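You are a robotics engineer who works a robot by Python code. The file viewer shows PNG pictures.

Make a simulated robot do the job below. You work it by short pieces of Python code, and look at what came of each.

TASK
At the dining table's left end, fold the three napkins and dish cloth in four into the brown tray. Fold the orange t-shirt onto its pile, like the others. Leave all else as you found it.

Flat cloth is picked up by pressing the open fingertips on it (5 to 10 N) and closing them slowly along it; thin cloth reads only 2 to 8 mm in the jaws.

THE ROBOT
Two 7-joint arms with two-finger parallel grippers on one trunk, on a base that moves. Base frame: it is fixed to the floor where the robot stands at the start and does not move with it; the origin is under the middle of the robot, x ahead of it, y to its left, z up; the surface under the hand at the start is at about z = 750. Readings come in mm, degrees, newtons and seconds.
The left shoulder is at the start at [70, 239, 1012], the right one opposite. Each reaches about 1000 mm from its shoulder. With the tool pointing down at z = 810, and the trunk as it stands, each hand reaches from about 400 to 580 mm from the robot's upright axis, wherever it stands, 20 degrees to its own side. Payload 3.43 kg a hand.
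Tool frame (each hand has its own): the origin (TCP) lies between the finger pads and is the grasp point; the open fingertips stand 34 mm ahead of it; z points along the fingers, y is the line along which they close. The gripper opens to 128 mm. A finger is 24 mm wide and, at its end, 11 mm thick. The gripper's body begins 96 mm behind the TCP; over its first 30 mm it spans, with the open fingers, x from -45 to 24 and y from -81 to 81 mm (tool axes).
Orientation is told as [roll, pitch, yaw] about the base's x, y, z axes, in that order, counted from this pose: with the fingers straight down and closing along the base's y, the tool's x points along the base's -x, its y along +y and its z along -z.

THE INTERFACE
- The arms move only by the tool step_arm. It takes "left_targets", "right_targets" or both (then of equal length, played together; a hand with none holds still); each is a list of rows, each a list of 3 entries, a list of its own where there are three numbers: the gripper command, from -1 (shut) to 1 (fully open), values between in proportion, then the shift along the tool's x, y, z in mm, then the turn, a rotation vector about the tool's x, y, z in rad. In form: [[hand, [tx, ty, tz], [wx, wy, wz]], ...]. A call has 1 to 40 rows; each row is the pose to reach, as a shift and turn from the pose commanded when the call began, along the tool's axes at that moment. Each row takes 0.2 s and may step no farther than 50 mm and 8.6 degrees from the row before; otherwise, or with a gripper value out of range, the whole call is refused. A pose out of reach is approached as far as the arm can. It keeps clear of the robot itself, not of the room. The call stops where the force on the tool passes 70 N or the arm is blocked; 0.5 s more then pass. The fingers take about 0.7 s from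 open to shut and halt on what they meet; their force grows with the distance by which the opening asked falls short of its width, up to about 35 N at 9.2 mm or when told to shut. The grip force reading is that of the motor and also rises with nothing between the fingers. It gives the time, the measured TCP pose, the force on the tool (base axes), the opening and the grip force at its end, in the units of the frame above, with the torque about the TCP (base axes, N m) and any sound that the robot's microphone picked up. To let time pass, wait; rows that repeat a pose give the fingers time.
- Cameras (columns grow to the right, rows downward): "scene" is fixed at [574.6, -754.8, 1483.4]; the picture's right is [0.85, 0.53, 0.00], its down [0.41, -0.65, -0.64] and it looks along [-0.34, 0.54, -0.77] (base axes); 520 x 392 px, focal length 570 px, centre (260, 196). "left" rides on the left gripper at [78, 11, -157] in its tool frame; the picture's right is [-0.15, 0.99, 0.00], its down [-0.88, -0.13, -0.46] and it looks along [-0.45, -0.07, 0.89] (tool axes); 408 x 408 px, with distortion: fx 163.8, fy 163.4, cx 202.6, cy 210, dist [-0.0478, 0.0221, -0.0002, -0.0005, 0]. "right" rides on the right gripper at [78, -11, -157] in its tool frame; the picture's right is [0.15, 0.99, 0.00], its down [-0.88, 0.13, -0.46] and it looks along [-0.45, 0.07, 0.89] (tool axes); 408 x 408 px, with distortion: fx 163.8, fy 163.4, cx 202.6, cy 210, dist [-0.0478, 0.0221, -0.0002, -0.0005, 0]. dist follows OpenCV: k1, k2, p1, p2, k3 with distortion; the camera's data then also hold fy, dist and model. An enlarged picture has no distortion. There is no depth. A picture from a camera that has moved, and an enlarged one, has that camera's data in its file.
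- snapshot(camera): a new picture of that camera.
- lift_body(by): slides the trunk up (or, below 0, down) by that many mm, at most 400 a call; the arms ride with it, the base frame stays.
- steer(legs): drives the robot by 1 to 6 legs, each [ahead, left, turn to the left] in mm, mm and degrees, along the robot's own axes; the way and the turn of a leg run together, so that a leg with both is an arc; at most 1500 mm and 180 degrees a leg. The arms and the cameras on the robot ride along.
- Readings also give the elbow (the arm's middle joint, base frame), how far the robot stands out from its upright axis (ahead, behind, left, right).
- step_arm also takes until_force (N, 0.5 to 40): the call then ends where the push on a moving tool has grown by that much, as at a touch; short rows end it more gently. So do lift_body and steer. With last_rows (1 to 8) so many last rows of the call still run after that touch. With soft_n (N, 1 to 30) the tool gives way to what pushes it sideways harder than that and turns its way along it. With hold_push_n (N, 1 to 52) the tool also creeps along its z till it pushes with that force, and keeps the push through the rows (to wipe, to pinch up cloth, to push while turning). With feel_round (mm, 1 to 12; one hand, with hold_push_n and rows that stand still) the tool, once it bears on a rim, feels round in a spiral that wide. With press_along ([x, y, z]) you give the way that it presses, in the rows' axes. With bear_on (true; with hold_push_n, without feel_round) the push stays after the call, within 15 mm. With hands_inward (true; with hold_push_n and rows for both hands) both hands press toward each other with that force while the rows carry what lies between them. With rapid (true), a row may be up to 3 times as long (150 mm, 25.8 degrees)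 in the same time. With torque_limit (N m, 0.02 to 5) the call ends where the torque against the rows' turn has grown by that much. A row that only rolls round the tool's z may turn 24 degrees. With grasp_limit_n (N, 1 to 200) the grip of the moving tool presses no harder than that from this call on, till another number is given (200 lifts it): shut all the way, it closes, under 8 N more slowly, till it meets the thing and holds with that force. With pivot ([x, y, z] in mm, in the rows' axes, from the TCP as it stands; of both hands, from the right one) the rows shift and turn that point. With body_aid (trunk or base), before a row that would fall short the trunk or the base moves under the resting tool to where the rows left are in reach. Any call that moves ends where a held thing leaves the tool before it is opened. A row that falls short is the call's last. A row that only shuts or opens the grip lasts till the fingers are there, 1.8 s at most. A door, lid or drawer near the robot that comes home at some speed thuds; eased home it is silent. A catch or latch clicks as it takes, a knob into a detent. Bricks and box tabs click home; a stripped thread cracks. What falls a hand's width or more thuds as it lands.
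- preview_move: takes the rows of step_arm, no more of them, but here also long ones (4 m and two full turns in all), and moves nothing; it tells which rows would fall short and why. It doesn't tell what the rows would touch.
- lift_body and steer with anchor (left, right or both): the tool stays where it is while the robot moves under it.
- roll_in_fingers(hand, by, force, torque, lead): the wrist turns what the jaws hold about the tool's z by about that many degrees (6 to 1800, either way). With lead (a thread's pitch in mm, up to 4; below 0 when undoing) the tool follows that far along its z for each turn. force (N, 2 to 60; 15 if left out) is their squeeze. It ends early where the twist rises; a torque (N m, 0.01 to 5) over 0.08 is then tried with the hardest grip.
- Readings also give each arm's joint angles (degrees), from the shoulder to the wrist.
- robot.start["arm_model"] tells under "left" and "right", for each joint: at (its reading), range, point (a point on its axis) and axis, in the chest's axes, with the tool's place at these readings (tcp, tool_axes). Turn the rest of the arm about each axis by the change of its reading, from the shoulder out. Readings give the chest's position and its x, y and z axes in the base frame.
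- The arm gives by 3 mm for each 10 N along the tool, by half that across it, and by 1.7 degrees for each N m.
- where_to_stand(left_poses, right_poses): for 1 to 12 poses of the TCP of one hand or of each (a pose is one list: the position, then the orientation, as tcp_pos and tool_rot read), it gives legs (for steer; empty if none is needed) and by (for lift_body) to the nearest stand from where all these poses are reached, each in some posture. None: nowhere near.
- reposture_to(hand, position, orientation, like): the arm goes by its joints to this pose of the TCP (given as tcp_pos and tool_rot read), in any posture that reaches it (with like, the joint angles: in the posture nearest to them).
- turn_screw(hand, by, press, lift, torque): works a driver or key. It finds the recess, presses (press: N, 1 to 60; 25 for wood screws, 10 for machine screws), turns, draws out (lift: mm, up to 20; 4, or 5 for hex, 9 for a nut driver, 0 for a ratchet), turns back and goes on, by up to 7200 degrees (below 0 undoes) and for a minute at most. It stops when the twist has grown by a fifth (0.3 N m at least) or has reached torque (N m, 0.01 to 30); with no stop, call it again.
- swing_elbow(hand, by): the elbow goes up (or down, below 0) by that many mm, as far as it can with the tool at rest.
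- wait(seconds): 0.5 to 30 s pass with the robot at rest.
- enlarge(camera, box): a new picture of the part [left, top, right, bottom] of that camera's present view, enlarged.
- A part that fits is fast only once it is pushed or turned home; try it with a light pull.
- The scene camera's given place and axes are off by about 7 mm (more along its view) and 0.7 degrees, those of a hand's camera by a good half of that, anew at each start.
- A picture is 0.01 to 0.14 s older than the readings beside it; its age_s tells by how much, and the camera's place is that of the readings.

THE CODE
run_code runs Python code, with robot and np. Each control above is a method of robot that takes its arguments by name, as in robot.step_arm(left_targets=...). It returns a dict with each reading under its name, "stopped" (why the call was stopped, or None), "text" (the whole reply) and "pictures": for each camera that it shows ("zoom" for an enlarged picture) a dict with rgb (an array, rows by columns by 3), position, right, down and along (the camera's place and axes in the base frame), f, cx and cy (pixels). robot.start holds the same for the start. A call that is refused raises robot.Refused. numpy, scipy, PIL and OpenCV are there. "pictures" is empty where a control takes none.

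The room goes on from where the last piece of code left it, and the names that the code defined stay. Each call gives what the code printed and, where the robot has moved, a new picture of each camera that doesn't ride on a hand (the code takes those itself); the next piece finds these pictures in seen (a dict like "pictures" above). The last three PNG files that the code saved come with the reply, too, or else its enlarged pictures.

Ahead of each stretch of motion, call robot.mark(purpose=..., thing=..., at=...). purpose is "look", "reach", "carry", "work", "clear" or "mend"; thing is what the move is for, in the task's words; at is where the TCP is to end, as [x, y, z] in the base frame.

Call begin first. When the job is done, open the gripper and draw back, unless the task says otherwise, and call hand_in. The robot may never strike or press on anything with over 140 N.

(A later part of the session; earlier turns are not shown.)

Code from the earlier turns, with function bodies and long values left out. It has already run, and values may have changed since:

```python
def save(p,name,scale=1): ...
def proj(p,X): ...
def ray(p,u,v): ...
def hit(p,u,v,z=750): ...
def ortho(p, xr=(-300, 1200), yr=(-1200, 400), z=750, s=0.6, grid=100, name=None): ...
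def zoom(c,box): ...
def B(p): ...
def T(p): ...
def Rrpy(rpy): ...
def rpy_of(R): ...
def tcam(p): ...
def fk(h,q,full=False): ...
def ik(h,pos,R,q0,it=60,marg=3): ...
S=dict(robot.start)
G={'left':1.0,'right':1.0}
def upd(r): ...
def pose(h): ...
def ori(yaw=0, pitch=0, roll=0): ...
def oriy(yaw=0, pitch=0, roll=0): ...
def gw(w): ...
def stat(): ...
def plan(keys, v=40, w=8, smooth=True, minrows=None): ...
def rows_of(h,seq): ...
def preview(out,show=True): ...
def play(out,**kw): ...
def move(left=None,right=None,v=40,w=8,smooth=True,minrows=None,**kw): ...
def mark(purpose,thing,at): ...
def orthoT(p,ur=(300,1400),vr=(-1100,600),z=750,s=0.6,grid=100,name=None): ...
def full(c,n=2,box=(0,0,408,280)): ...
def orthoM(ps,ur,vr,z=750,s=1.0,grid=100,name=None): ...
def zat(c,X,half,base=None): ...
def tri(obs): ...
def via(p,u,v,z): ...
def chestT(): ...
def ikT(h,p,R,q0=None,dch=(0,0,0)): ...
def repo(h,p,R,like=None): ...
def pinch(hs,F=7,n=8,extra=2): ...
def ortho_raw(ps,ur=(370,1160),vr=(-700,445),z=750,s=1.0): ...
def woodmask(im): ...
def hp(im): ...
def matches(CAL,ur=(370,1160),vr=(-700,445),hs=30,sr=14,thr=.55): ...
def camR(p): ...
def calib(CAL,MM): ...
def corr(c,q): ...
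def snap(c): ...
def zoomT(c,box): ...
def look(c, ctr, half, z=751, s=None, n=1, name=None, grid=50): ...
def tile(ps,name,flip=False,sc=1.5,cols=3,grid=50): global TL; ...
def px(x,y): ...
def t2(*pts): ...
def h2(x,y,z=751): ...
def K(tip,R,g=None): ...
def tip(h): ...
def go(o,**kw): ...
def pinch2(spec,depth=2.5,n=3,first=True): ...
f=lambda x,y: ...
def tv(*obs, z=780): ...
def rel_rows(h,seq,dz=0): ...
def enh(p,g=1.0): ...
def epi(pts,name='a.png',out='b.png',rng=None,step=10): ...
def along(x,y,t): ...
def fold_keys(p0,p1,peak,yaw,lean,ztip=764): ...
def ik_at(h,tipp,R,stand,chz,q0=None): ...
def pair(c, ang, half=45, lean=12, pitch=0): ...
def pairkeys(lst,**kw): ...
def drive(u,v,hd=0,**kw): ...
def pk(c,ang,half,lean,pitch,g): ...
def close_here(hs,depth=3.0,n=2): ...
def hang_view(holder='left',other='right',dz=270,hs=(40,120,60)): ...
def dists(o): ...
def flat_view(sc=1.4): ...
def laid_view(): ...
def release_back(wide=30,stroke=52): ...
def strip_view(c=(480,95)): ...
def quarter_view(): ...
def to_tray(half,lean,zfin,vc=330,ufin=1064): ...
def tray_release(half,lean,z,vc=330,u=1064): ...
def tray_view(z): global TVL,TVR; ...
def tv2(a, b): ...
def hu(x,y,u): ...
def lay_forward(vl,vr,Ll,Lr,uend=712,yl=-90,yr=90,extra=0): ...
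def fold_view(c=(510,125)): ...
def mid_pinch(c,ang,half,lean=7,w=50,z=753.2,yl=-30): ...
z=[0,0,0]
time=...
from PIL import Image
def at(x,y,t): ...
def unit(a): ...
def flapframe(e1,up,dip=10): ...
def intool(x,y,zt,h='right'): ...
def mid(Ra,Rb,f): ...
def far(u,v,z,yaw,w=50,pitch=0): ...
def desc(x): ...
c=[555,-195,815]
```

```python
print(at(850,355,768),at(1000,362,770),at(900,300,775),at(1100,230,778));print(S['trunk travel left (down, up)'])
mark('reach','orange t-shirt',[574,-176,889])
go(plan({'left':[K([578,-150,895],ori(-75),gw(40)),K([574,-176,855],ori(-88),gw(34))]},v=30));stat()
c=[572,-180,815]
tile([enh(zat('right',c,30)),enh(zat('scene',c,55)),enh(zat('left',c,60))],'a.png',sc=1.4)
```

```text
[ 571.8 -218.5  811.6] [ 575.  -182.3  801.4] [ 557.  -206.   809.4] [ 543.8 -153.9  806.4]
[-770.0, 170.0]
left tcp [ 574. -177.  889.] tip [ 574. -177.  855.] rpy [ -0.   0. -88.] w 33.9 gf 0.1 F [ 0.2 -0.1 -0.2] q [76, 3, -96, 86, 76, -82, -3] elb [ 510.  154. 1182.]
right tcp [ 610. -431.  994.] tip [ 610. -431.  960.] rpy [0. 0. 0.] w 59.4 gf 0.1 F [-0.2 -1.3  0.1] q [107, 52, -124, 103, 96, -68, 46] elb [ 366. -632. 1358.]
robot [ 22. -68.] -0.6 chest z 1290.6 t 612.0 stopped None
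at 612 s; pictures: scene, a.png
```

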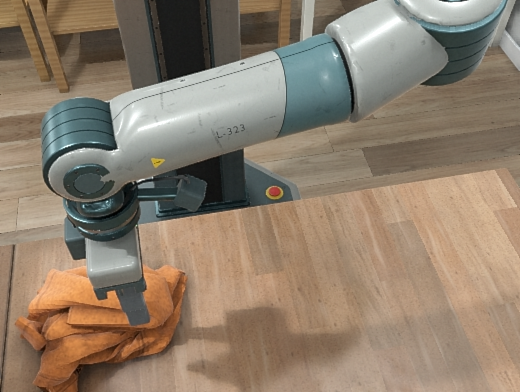

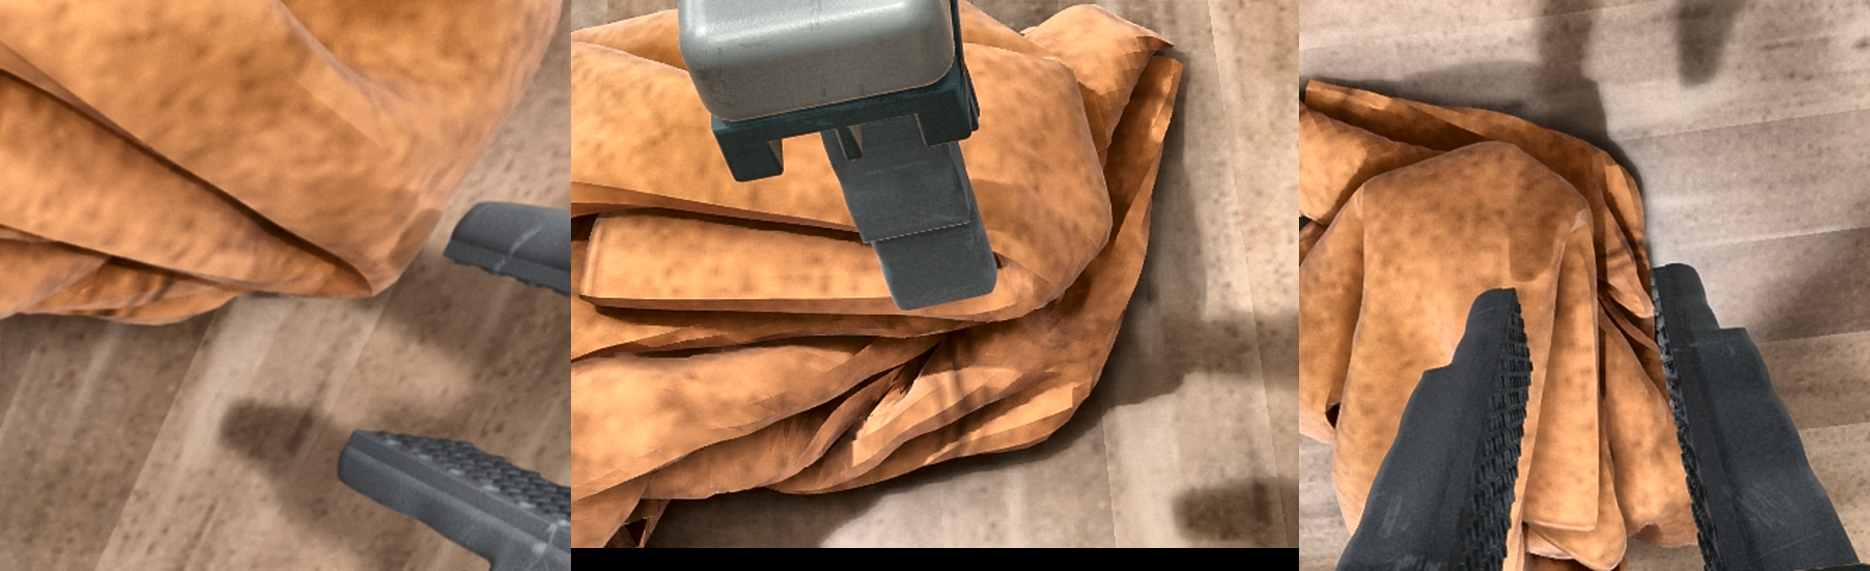

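```python
mark('reach','orange t-shirt',[569,-180,824])
R=ori(-88)
go(plan({'left':[K([569,-180,820],R,gw(31)),K([569,-180,790],R,gw(31)),K([569,-180,790],R,gw(13)),K([569,-180,790],R,-1)]},v=[20,12,10,10],minrows=[1,1,2,1]));stat()
tile([enh(zat('right',c,30)),enh(zat('scene',c,55)),enh(zat('left',c,60))],'a.png',sc=1.4)
```

```text
left tcp [ 569. -180.  824.] tip [ 569. -180.  790.] rpy [ -0.   0. -88.] w 2.1 gf 34.9 F [0.2 0.4 0.6] q [71, 2, -100, 81, 72, -77, -4] elb [ 499.  143. 1146.]
right tcp [ 610. -431.  994.] tip [ 610. -431.  960.] rpy [0. 0. 0.] w 59.4 gf 0.1 F [-0.5 -0.9  0.2] q [107, 52, -124, 103, 96, -68, 46] elb [ 365. -633. 1357.]
robot [ 22. -68.] -0.6 chest z 1289.6 t 614.7 stopped None
at 617 s; pictures: scene, a.png
```

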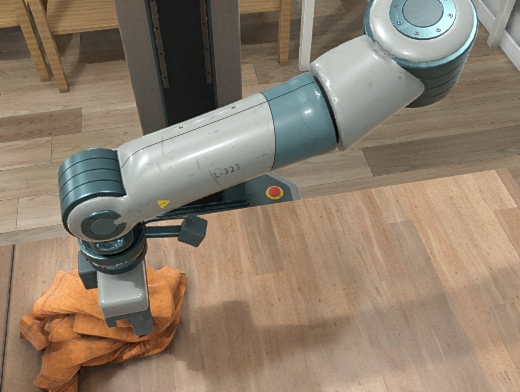

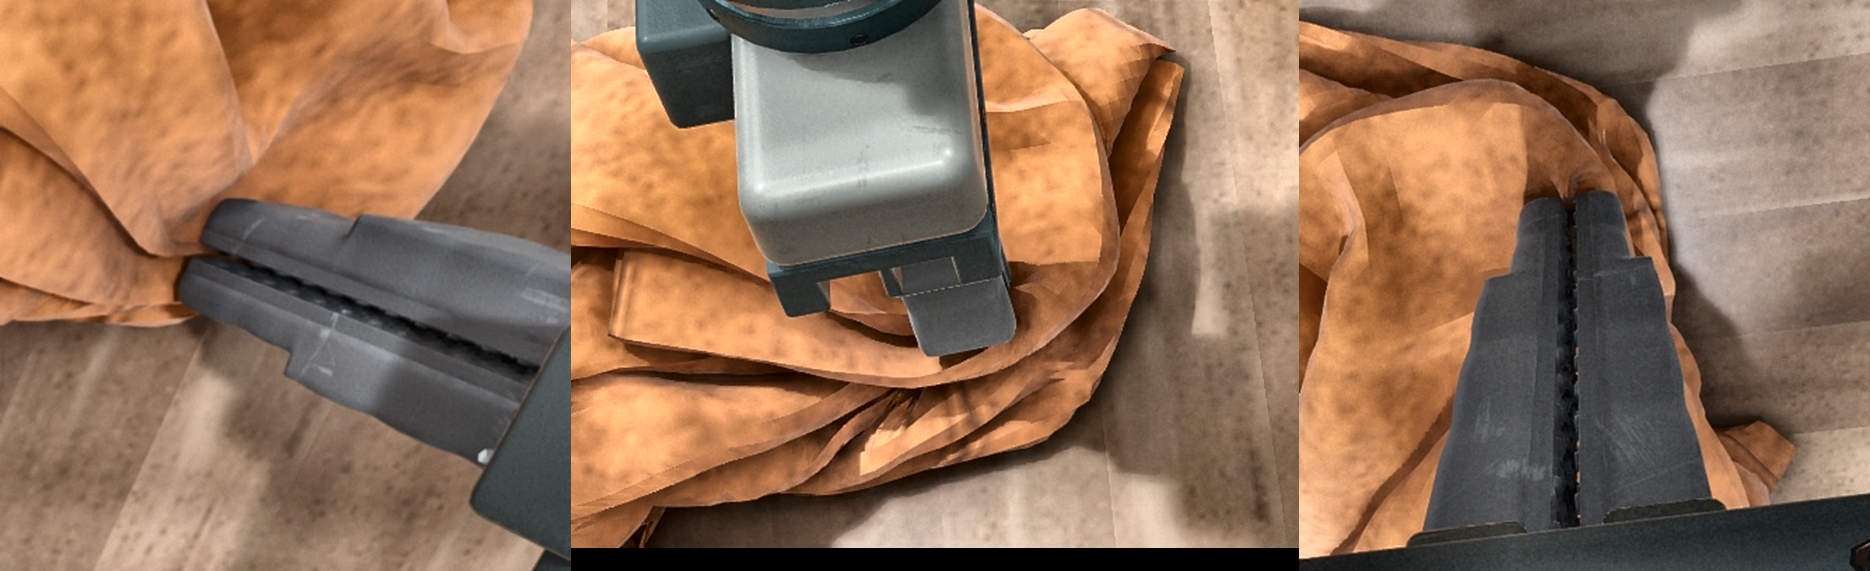

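```python
mark('work','orange t-shirt',[600,0,1294])
o=plan({'left':[K([569,-178,830],R,-1),K([580,-130,1000],R,-1),K([600,0,1160],ori(-88),-1)],
        'right':[K([608,-430,962],oriy(10,3),gw(60)),K([600,-400,960],oriy(55,25),gw(70)),K([590,-300,950],oriy(90,55),gw(80))]},v=[15,30,30],w=8)
go(o);upd(robot.lift_body(by=100));stat();time.sleep(2)
tile([enh(snap('left')),enh(snap('scene'),.6),enh(snap('right'))],'a.png',sc=1.4)
```

```text
left tcp [ 599.    2. 1292.] tip [ 599.    2. 1258.] rpy [ -0.   0. -88.] w 2.1 gf 34.9 F [ 0.1  0.  -1.2] q [99, 25, -81, 101, 100, -101, -10] elb [ 492.  319. 1459.]
right tcp [ 591. -328. 1068.] tip [ 591. -300. 1049.] rpy [ -0. -55.  90.] w 80.4 gf 0.0 F [-2.2 -0.6 -1.4] q [76, 62, -99, 95, 142, -50, -88] elb [ 310. -673. 1331.]
robot [ 22. -68.] -0.6 chest z 1391.3 t 623.5 stopped None
at 625 s; pictures: scene, a.png
```

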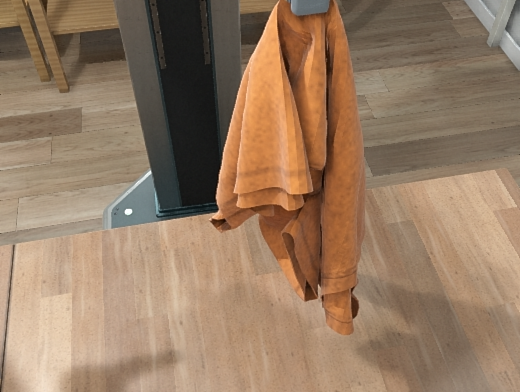

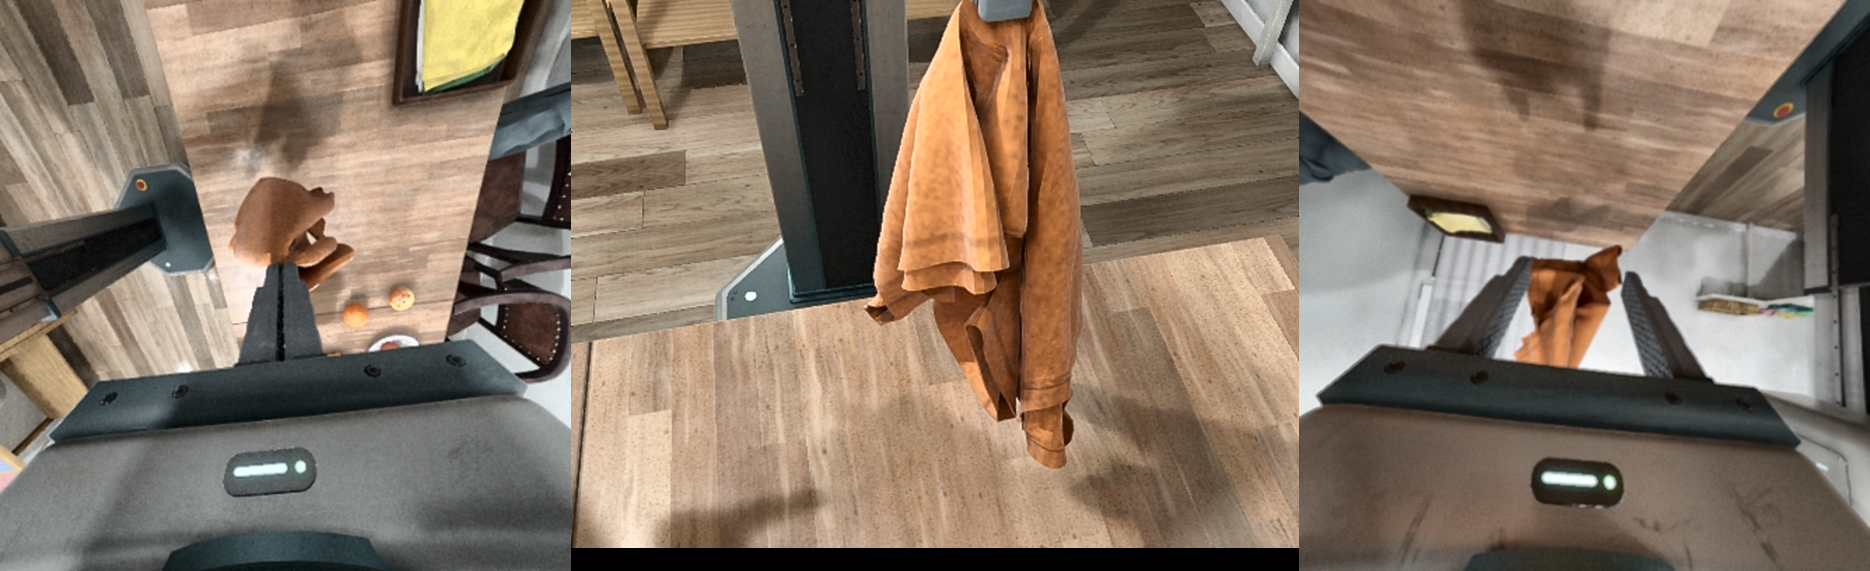

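```python
def big(c,box,nx=2,ny=2,name='a.png',sc=1):
    # mosaic of enlargements (for viewing and picking); returns list of pictures
    l,t,r,b=box;ps=[[zoomT(c,[l+(r-l)*i/nx,t+(b-t)*j/ny,l+(r-l)*(i+1)/nx,t+(b-t)*(j+1)/ny]) for i in range(nx)] for j in range(ny)]
    return ps
tile([enh(zat('scene',[600,-10,1130],75),.6),enh(zat('scene',[600,0,960],75),.6)],'a.png',sc=1.8)
tile([enh(zat('right',[590,0,1000],55)),enh(zat('left',[600,0,1050],62))],'b.png',sc=2.3)
```

```text
at 625 s; pictures: a.png, b.png
```

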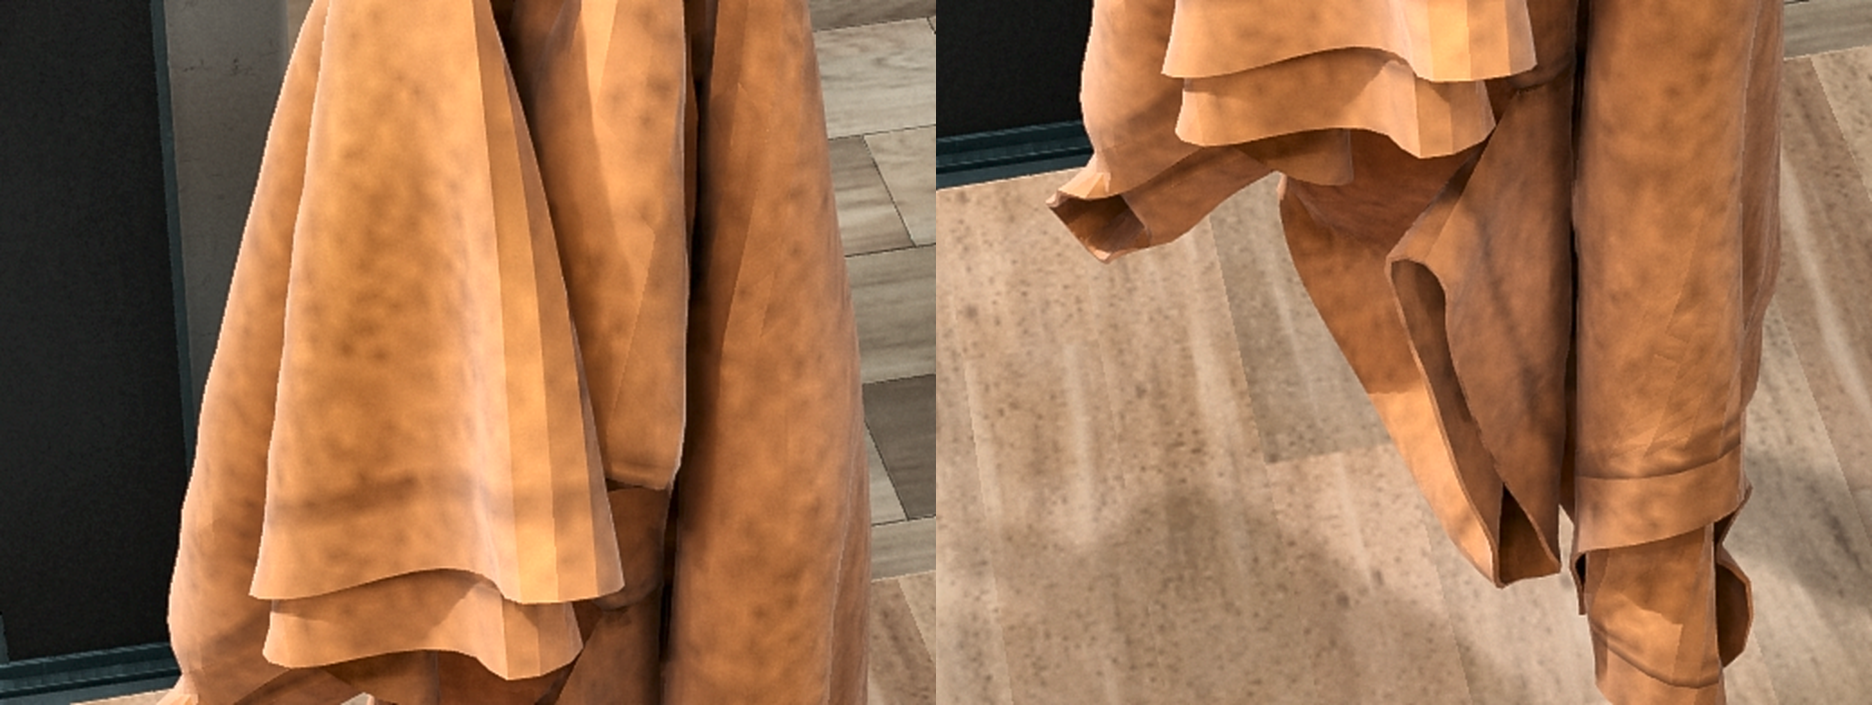

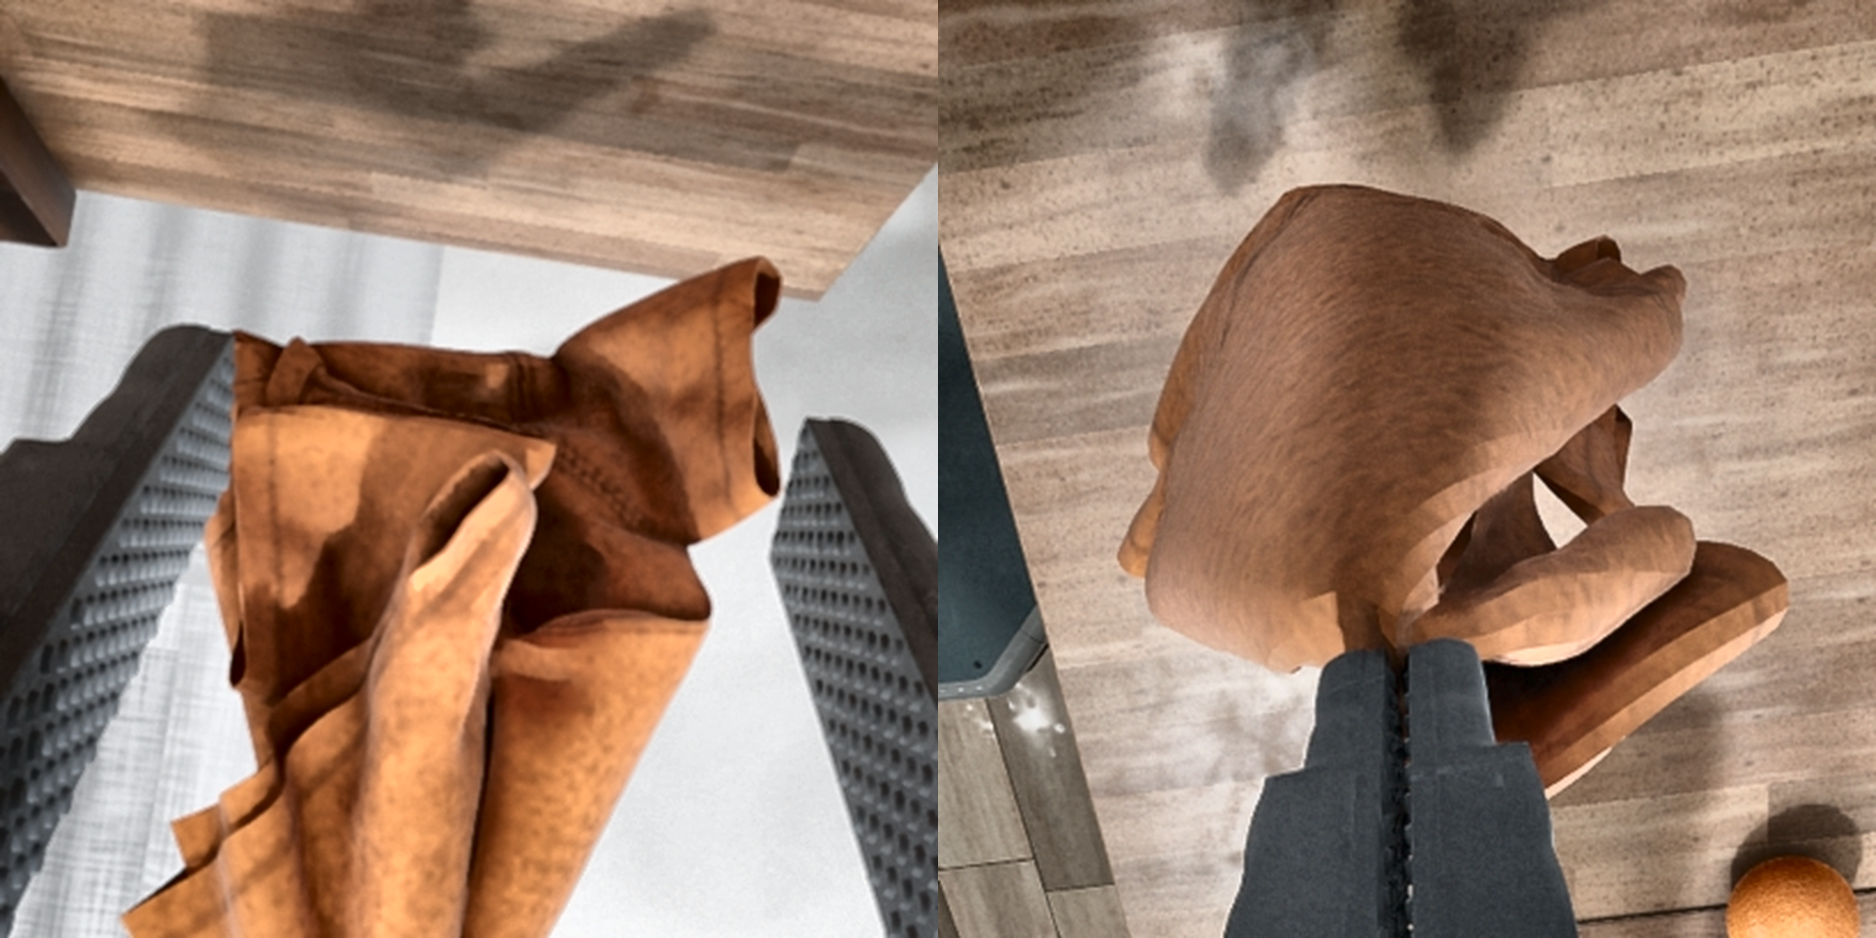

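```python
tile([enh(zat('scene',[600,0,1020],135),.6),enh(zat('right',[590,0,1010],62)),enh(zat('left',[600,0,1050],62))],'a.png',sc=1.41)
pr=enh(zat('right',[570,0,930],36));ps=enh(zat('scene',[610,20,900],60),.6)
Image.fromarray(np.ascontiguousarray(pr['rgb'][::-1,::-1])).resize((1100,1100),Image.BICUBIC).save('b.png')
```

```text
at 625 s; pictures: a.png, b.png
```

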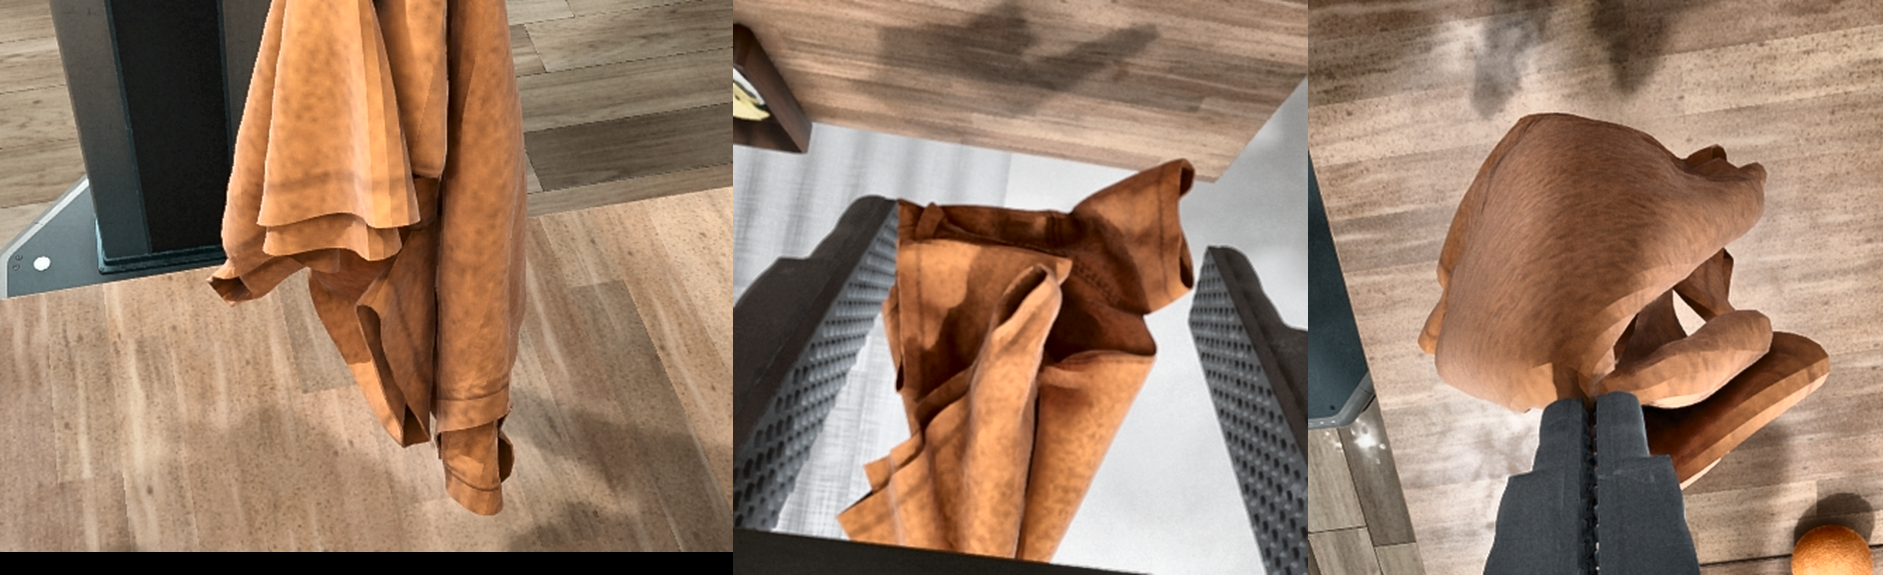

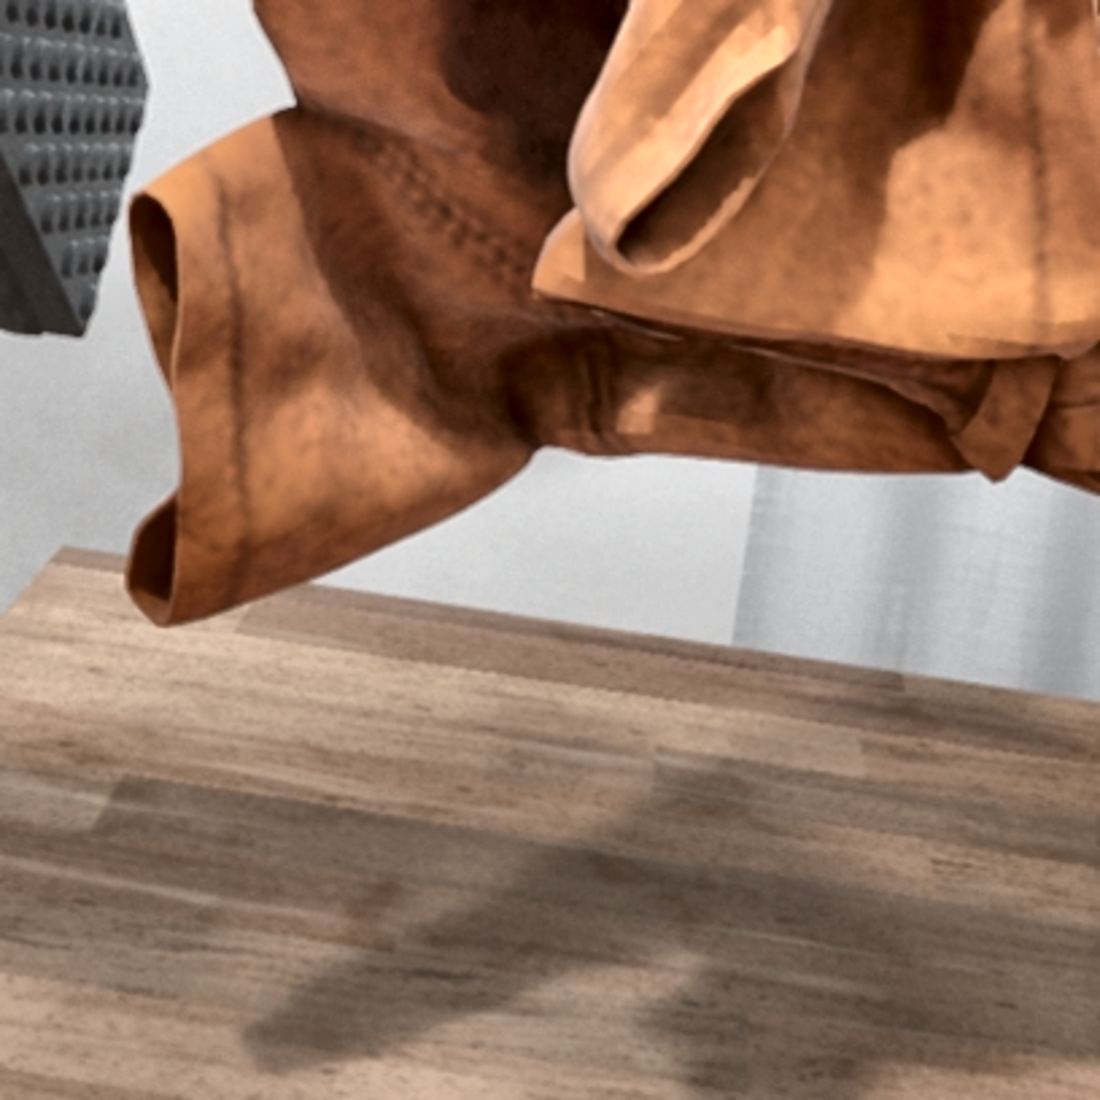

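```python
print('Sb sleeve top end',t2((410,443),(905,240)),'Sb under',t2((365,308),(900,388)))
print('collar',t2((480,513),(900,203)),t2((480,513),(1718,150)))
print('hem tube',t2((210,280),(1000,310)),t2((232,303),(1045,265)))
print('hem',t2((420,222),(838,515)),t2((420,222),(1828,365)))
print('Sb tip',t2((310,275),(1070,260)))
def hv(x,y,vv):
    p,uv=px(x,y);d=ray(p,*uv);return (p['position']+d*((vv-p['position'][1])/d[1])).round()
for vv in(0,30,60): print(vv,'Sa tip',hv(1072,213,vv),'sleeve end',hv(1183,160,vv),'under end',hv(1193,285,vv),'pit',hv(1145,315,vv),'neck',hv(935,205,vv))
print(t2((1183,160),(1425,345)),t2((1193,285),(1440,280)),t2((1183,160),(1440,280)),t2((1193,285),(1425,345)))
```

```text
Sb sleeve top end (array([675.2,   5.6, 985.7]), [0.6, 0.6]) Sb under (array([ 661.2,  -16.6, 1083.9]), [1.5, 1.5])
collar (array([693.3,  39.4, 949.1]), [4.8, 4.8]) (array([682.9,  50.8, 911. ]), [4.5, 4.5])
hem tube (array([ 602.5,  -77. , 1035.9]), [1.8, 1.8]) (array([ 584.9,  -66.3, 1000.8]), [3.7, 3.7])
hem (array([ 687.8,   -5.8, 1167.3]), [1.4, 1.4]) (array([ 688.4,   -8.9, 1168.2]), [3.1, 3.1])
Sb tip (array([566.3, -23. , 987.2]), [1.8, 1.8])
0 Sa tip [566.   0. 950.] sleeve end [494.   0. 900.] under end [477.   0. 988.] pit [ 508.    0. 1013.] neck [659.   0. 960.]
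30 Sa tip [565.  30. 942.] sleeve end [488.  30. 889.] under end [470.  30. 981.] pit [ 502.   30. 1008.] neck [663.  30. 952.]
60 Sa tip [563.  60. 933.] sleeve end [482.  60. 877.] under end [463.  60. 975.] pit [ 497.   60. 1004.] neck [667.  60. 944.]
(array([487.5, -46.5, 922.2]), [16.5, 16.5]) (array([490.3,   1.8, 984.5]), [13.8, 13.8]) (array([491.1,  -7.9, 904.2]), [4.6, 4.6]) (array([486.9, -31.7, 993.8]), [2.3, 2.3])
at 625 s; pictures: none, as the robot has not moved
```

```python
mark('work','orange t-shirt',[600,245,899])
upd(robot.lift_body(by=-100))
o=plan({'left':[K([600,-70,1125],R,-1),K([600,-50,1085],R,-1),K([600,30,1030],R,-1),K([600,140,950],R,-1),K([600,245,865],R,-1)],
        'right':[K([588,-320,950],oriy(80,45),gw(70)),K([585,-310,950],oriy(68,36),gw(65)),K([578,-270,945],oriy(45,24),gw(60)),K([568,-200,925],oriy(20,10),gw(50)),K([555,-110,890],ori(0),gw(44))]},v=[22,14,22,24,22],w=8)
go(o);stat();time.sleep(1)
im,ps=look('scene',(570,40),200,n=2,z=755)
tile([enh({'rgb':np.array(im)},.5),enh(zat('right',[560,-30,755],75))],'a.png',sc=1.4)
```

```text
left tcp [600. 245. 897.] tip [600. 245. 863.] rpy [  0.  -0. -88.] w 2.1 gf 35.2 F [-0.1  0.2 -1. ] q [75, 53, -93, 104, 77, -78, -34] elb [ 373.  487. 1213.]
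right tcp [ 556. -109.  924.] tip [ 556. -109.  890.] rpy [-0. -0.  0.] w 44.4 gf 0.0 F [-1.  -0.5  0.4] q [92, 18, -113, 106, 85, -68, 88] elb [ 505. -419. 1292.]
robot [ 22. -68.] -0.6 chest z 1289.8 t 634.4 stopped None
at 638 s; pictures: scene, a.png
```

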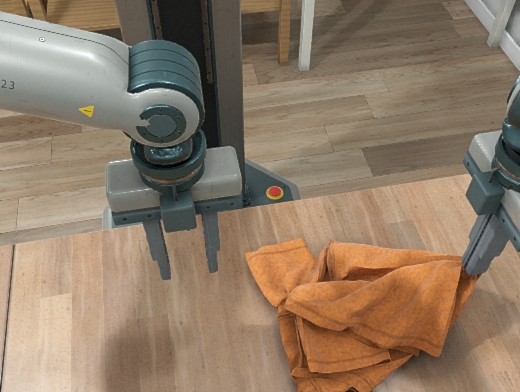

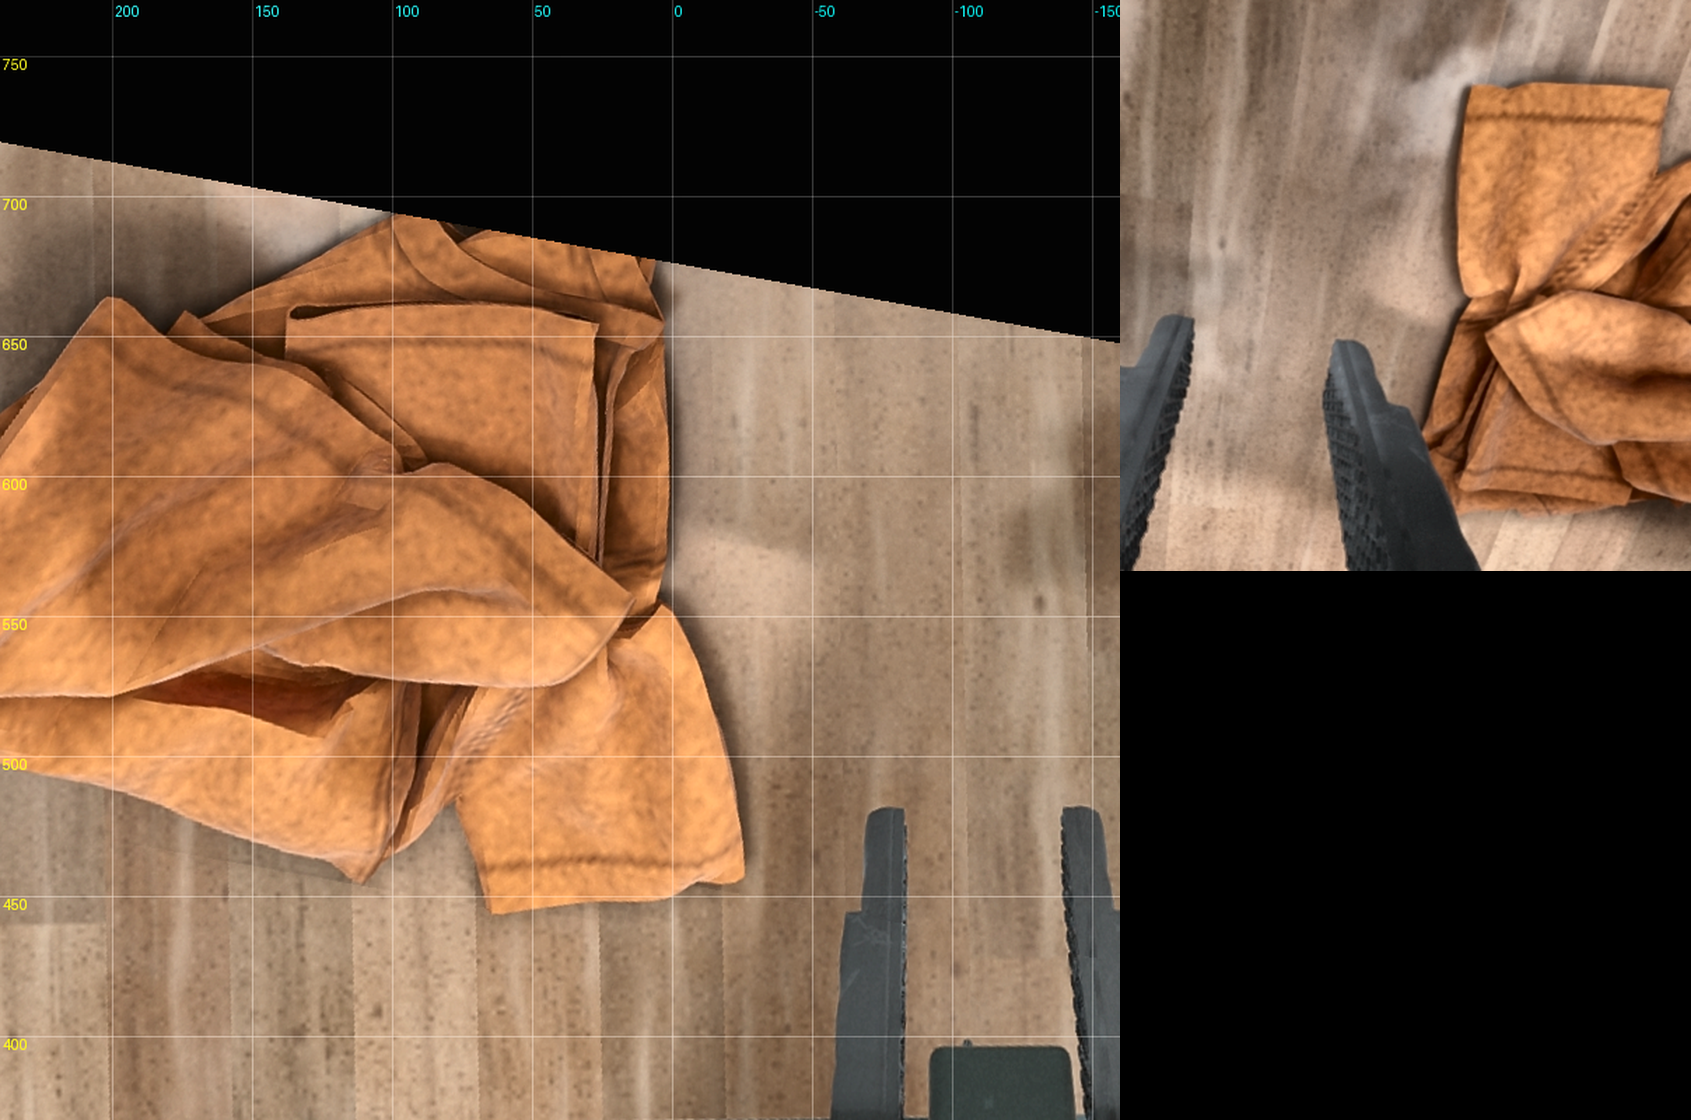

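```python
mark('reach','orange t-shirt',[570,-20,854])
go(plan({'left':[K([600,292,858],R,-1)],'right':[K([568,-22,822],ori(0),gw(36))]},v=20));stat();time.sleep(.5)
tile([enh(zat('right',[575,15,755],55)),enh(zat('scene',[580,25,755],50),.6)],'a.png',sc=2)
```

```text
left tcp [599. 291. 892.] tip [599. 291. 858.] rpy [  0.  -0. -88.] w 2.1 gf 35.0 F [ 0.3 -0.1 -0.7] q [74, 57, -92, 102, 77, -76, -41] elb [ 349.  507. 1217.]
right tcp [568. -22. 856.] tip [568. -22. 822.] rpy [-0.  0. -0.] w 35.4 gf 0.0 F [-1.2 -1.1  0.1] q [84, 6, -114, 90, 83, -66, 87] elb [ 514. -327. 1235.]
robot [ 22. -68.] -0.6 chest z 1292.0 t 640.3 stopped None
at 640 s; pictures: scene, a.png
```

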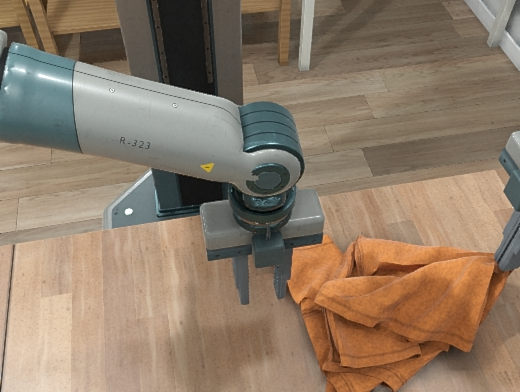

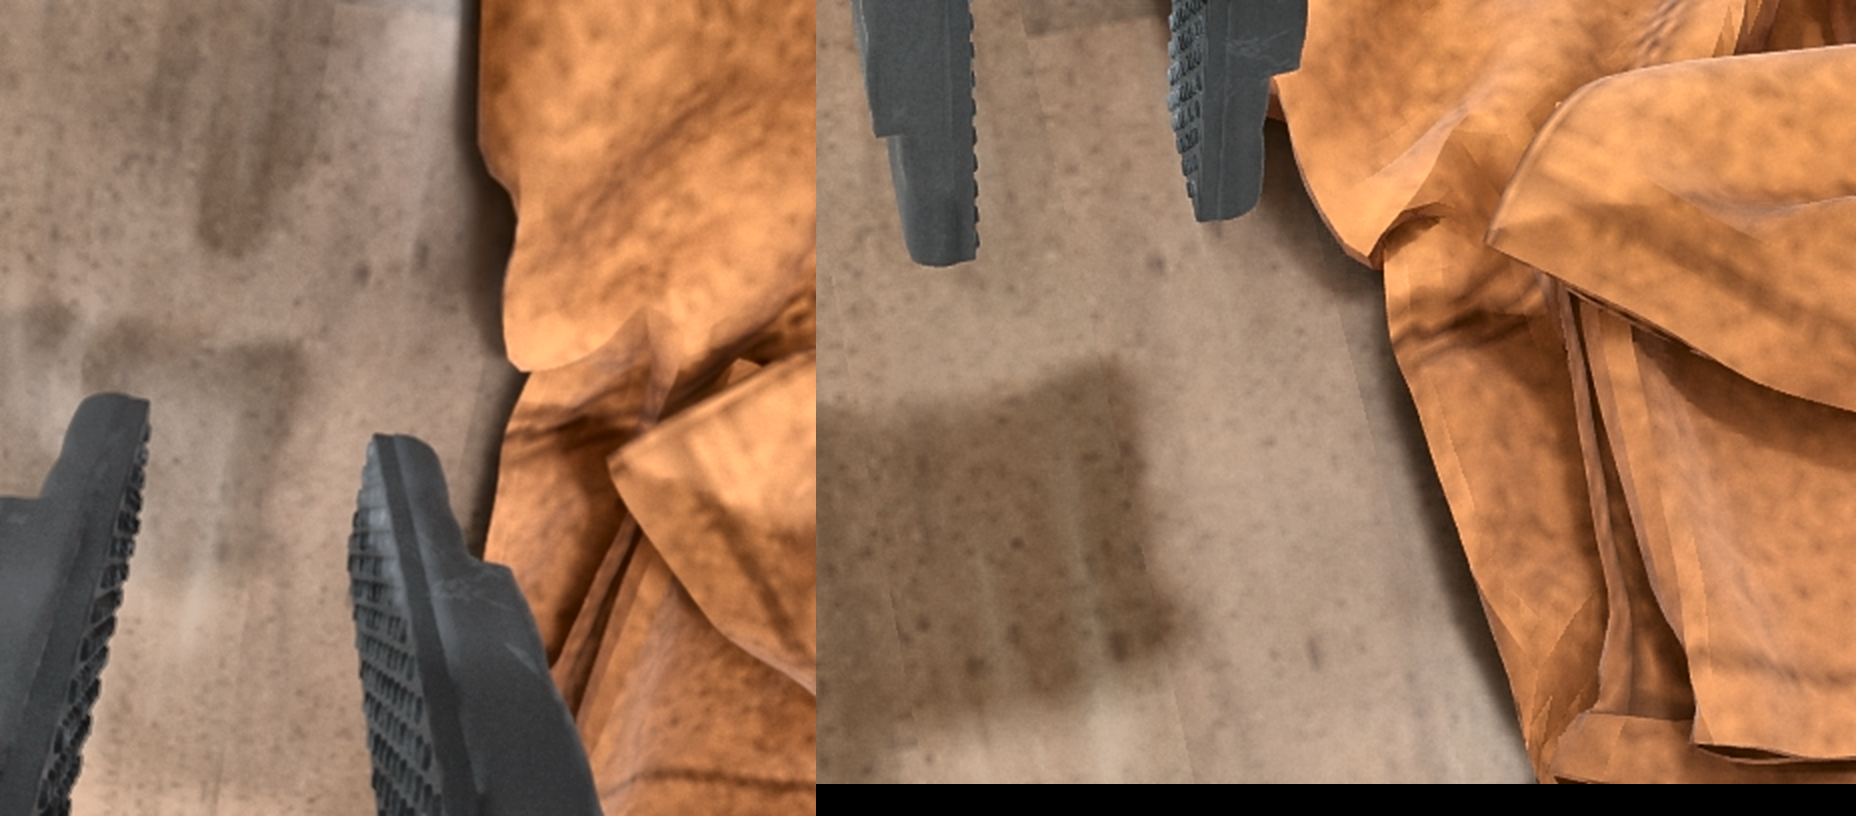

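```python
print('hem corner',t2((609,460),(1488,242)))
print('kink',t2((527,372),(1380,265)))
print('armhole at seam',t2((505,440),(1395,350)))
print('Sb tip',t2((628,515),(1560,285)),t2((640,530),(1578,297)))
print('pleat',t2((645,310),(1455,135)))
print([h2(*q,756) for q in[(505,440),(485,555),(1395,350),(1480,590),(1540,780),(1600,600),(1565,290)]])
print('sleeve edge',[h2(*q,756) for q in[(478,10),(478,145),(518,215),(503,300)]])
```

```text
hem corner (array([569.4,  53.1, 781.5]), [0.3, 0.3])
kink (array([559.7,  37.2, 761.3]), [0.4, 0.4])
armhole at seam (array([575.9,  36.5, 760. ]), [0.6, 0.6])
Sb tip (array([580.4,  61.9, 781.9]), [1.1, 1.1]) (array([583.2,  64.8, 782.2]), [0.6, 0.6])
pleat (array([540.9,  54.9, 770. ]), [0.5, 0.5])
[array([577.3,  38.1, 756. ]), array([606.2,  40.6, 756. ]), array([574. ,  36.5, 756. ]), array([621.1,  40.7, 756. ]), array([655.7,  42.6, 756. ]), array([626.5,  60.5, 756. ]), array([567.8,  69.3, 756. ])]
sleeve edge [array([492.9,  11.5, 756. ]), array([516.8,  17.3, 756. ]), array([528.9,  28.6, 756. ]), array([546.5,  29.9, 756. ])]
at 640 s; pictures: none, as the robot has not moved
```

```python
mark('reach','orange t-shirt',[585,47,786])
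R=ori(0,0,3)
go(plan({'right':[K([585,15,778],R,gw(33)),K([585,28,766],R,gw(33)),K([585,47.5,764],R,gw(33)),K([585,47.5,749],R,gw(33))]},v=[25,12,10,6]));stat()
tile([enh(zat('right',[580,45,755],45)),enh(zat('scene',[580,45,755],50),.6)],'b.png',sc=1.6)
rows=[[gw(33),z,z]]+[[gw(w),z,z] for w in(26,19,12.5)]+[[-1,z,z]]
r=upd(robot.step_arm(right_targets=rows,hold_push_n=7));G['right']=-1;stat()
tile([enh(zat('right',[580,45,755],45)),enh(zat('scene',[580,45,755],50),.6)],'a.png',sc=1.6)
```

```text
left tcp [599. 292. 892.] tip [599. 292. 859.] rpy [ -0.  -0. -88.] w 2.1 gf 34.9 F [ 0.1  0.1 -0.6] q [74, 57, -92, 101, 78, -77, -41] elb [ 351.  506. 1217.]
right tcp [585.  47. 786.] tip [585.  49. 752.] rpy [ 3. -0.  0.] w 32.4 gf 0.1 F [-0.5 -1.2  5.8] q [76, -3, -115, 74, 82, -60, 81] elb [ 501. -260. 1177.]
robot [ 22. -68.] -0.6 chest z 1290.8 t 642.7 stopped None
left tcp [600. 292. 892.] tip [599. 292. 858.] rpy [ -0.  -0. -88.] w 2.1 gf 35.0 F [ 0.1  0.2 -0.8] q [74, 57, -92, 101, 78, -77, -41] elb [ 351.  506. 1216.]
right tcp [586.  48. 786.] tip [586.  50. 752.] rpy [ 3. -0.  0.] w 3.6 gf 4.1 F [-1.1 -0.2  7. ] q [76, -3, -114, 73, 82, -60, 81] elb [ 501. -260. 1176.]
robot [ 22. -68.] -0.6 chest z 1290.6 t 649.4 stopped None
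at 650 s; pictures: scene, b.png, a.png
```

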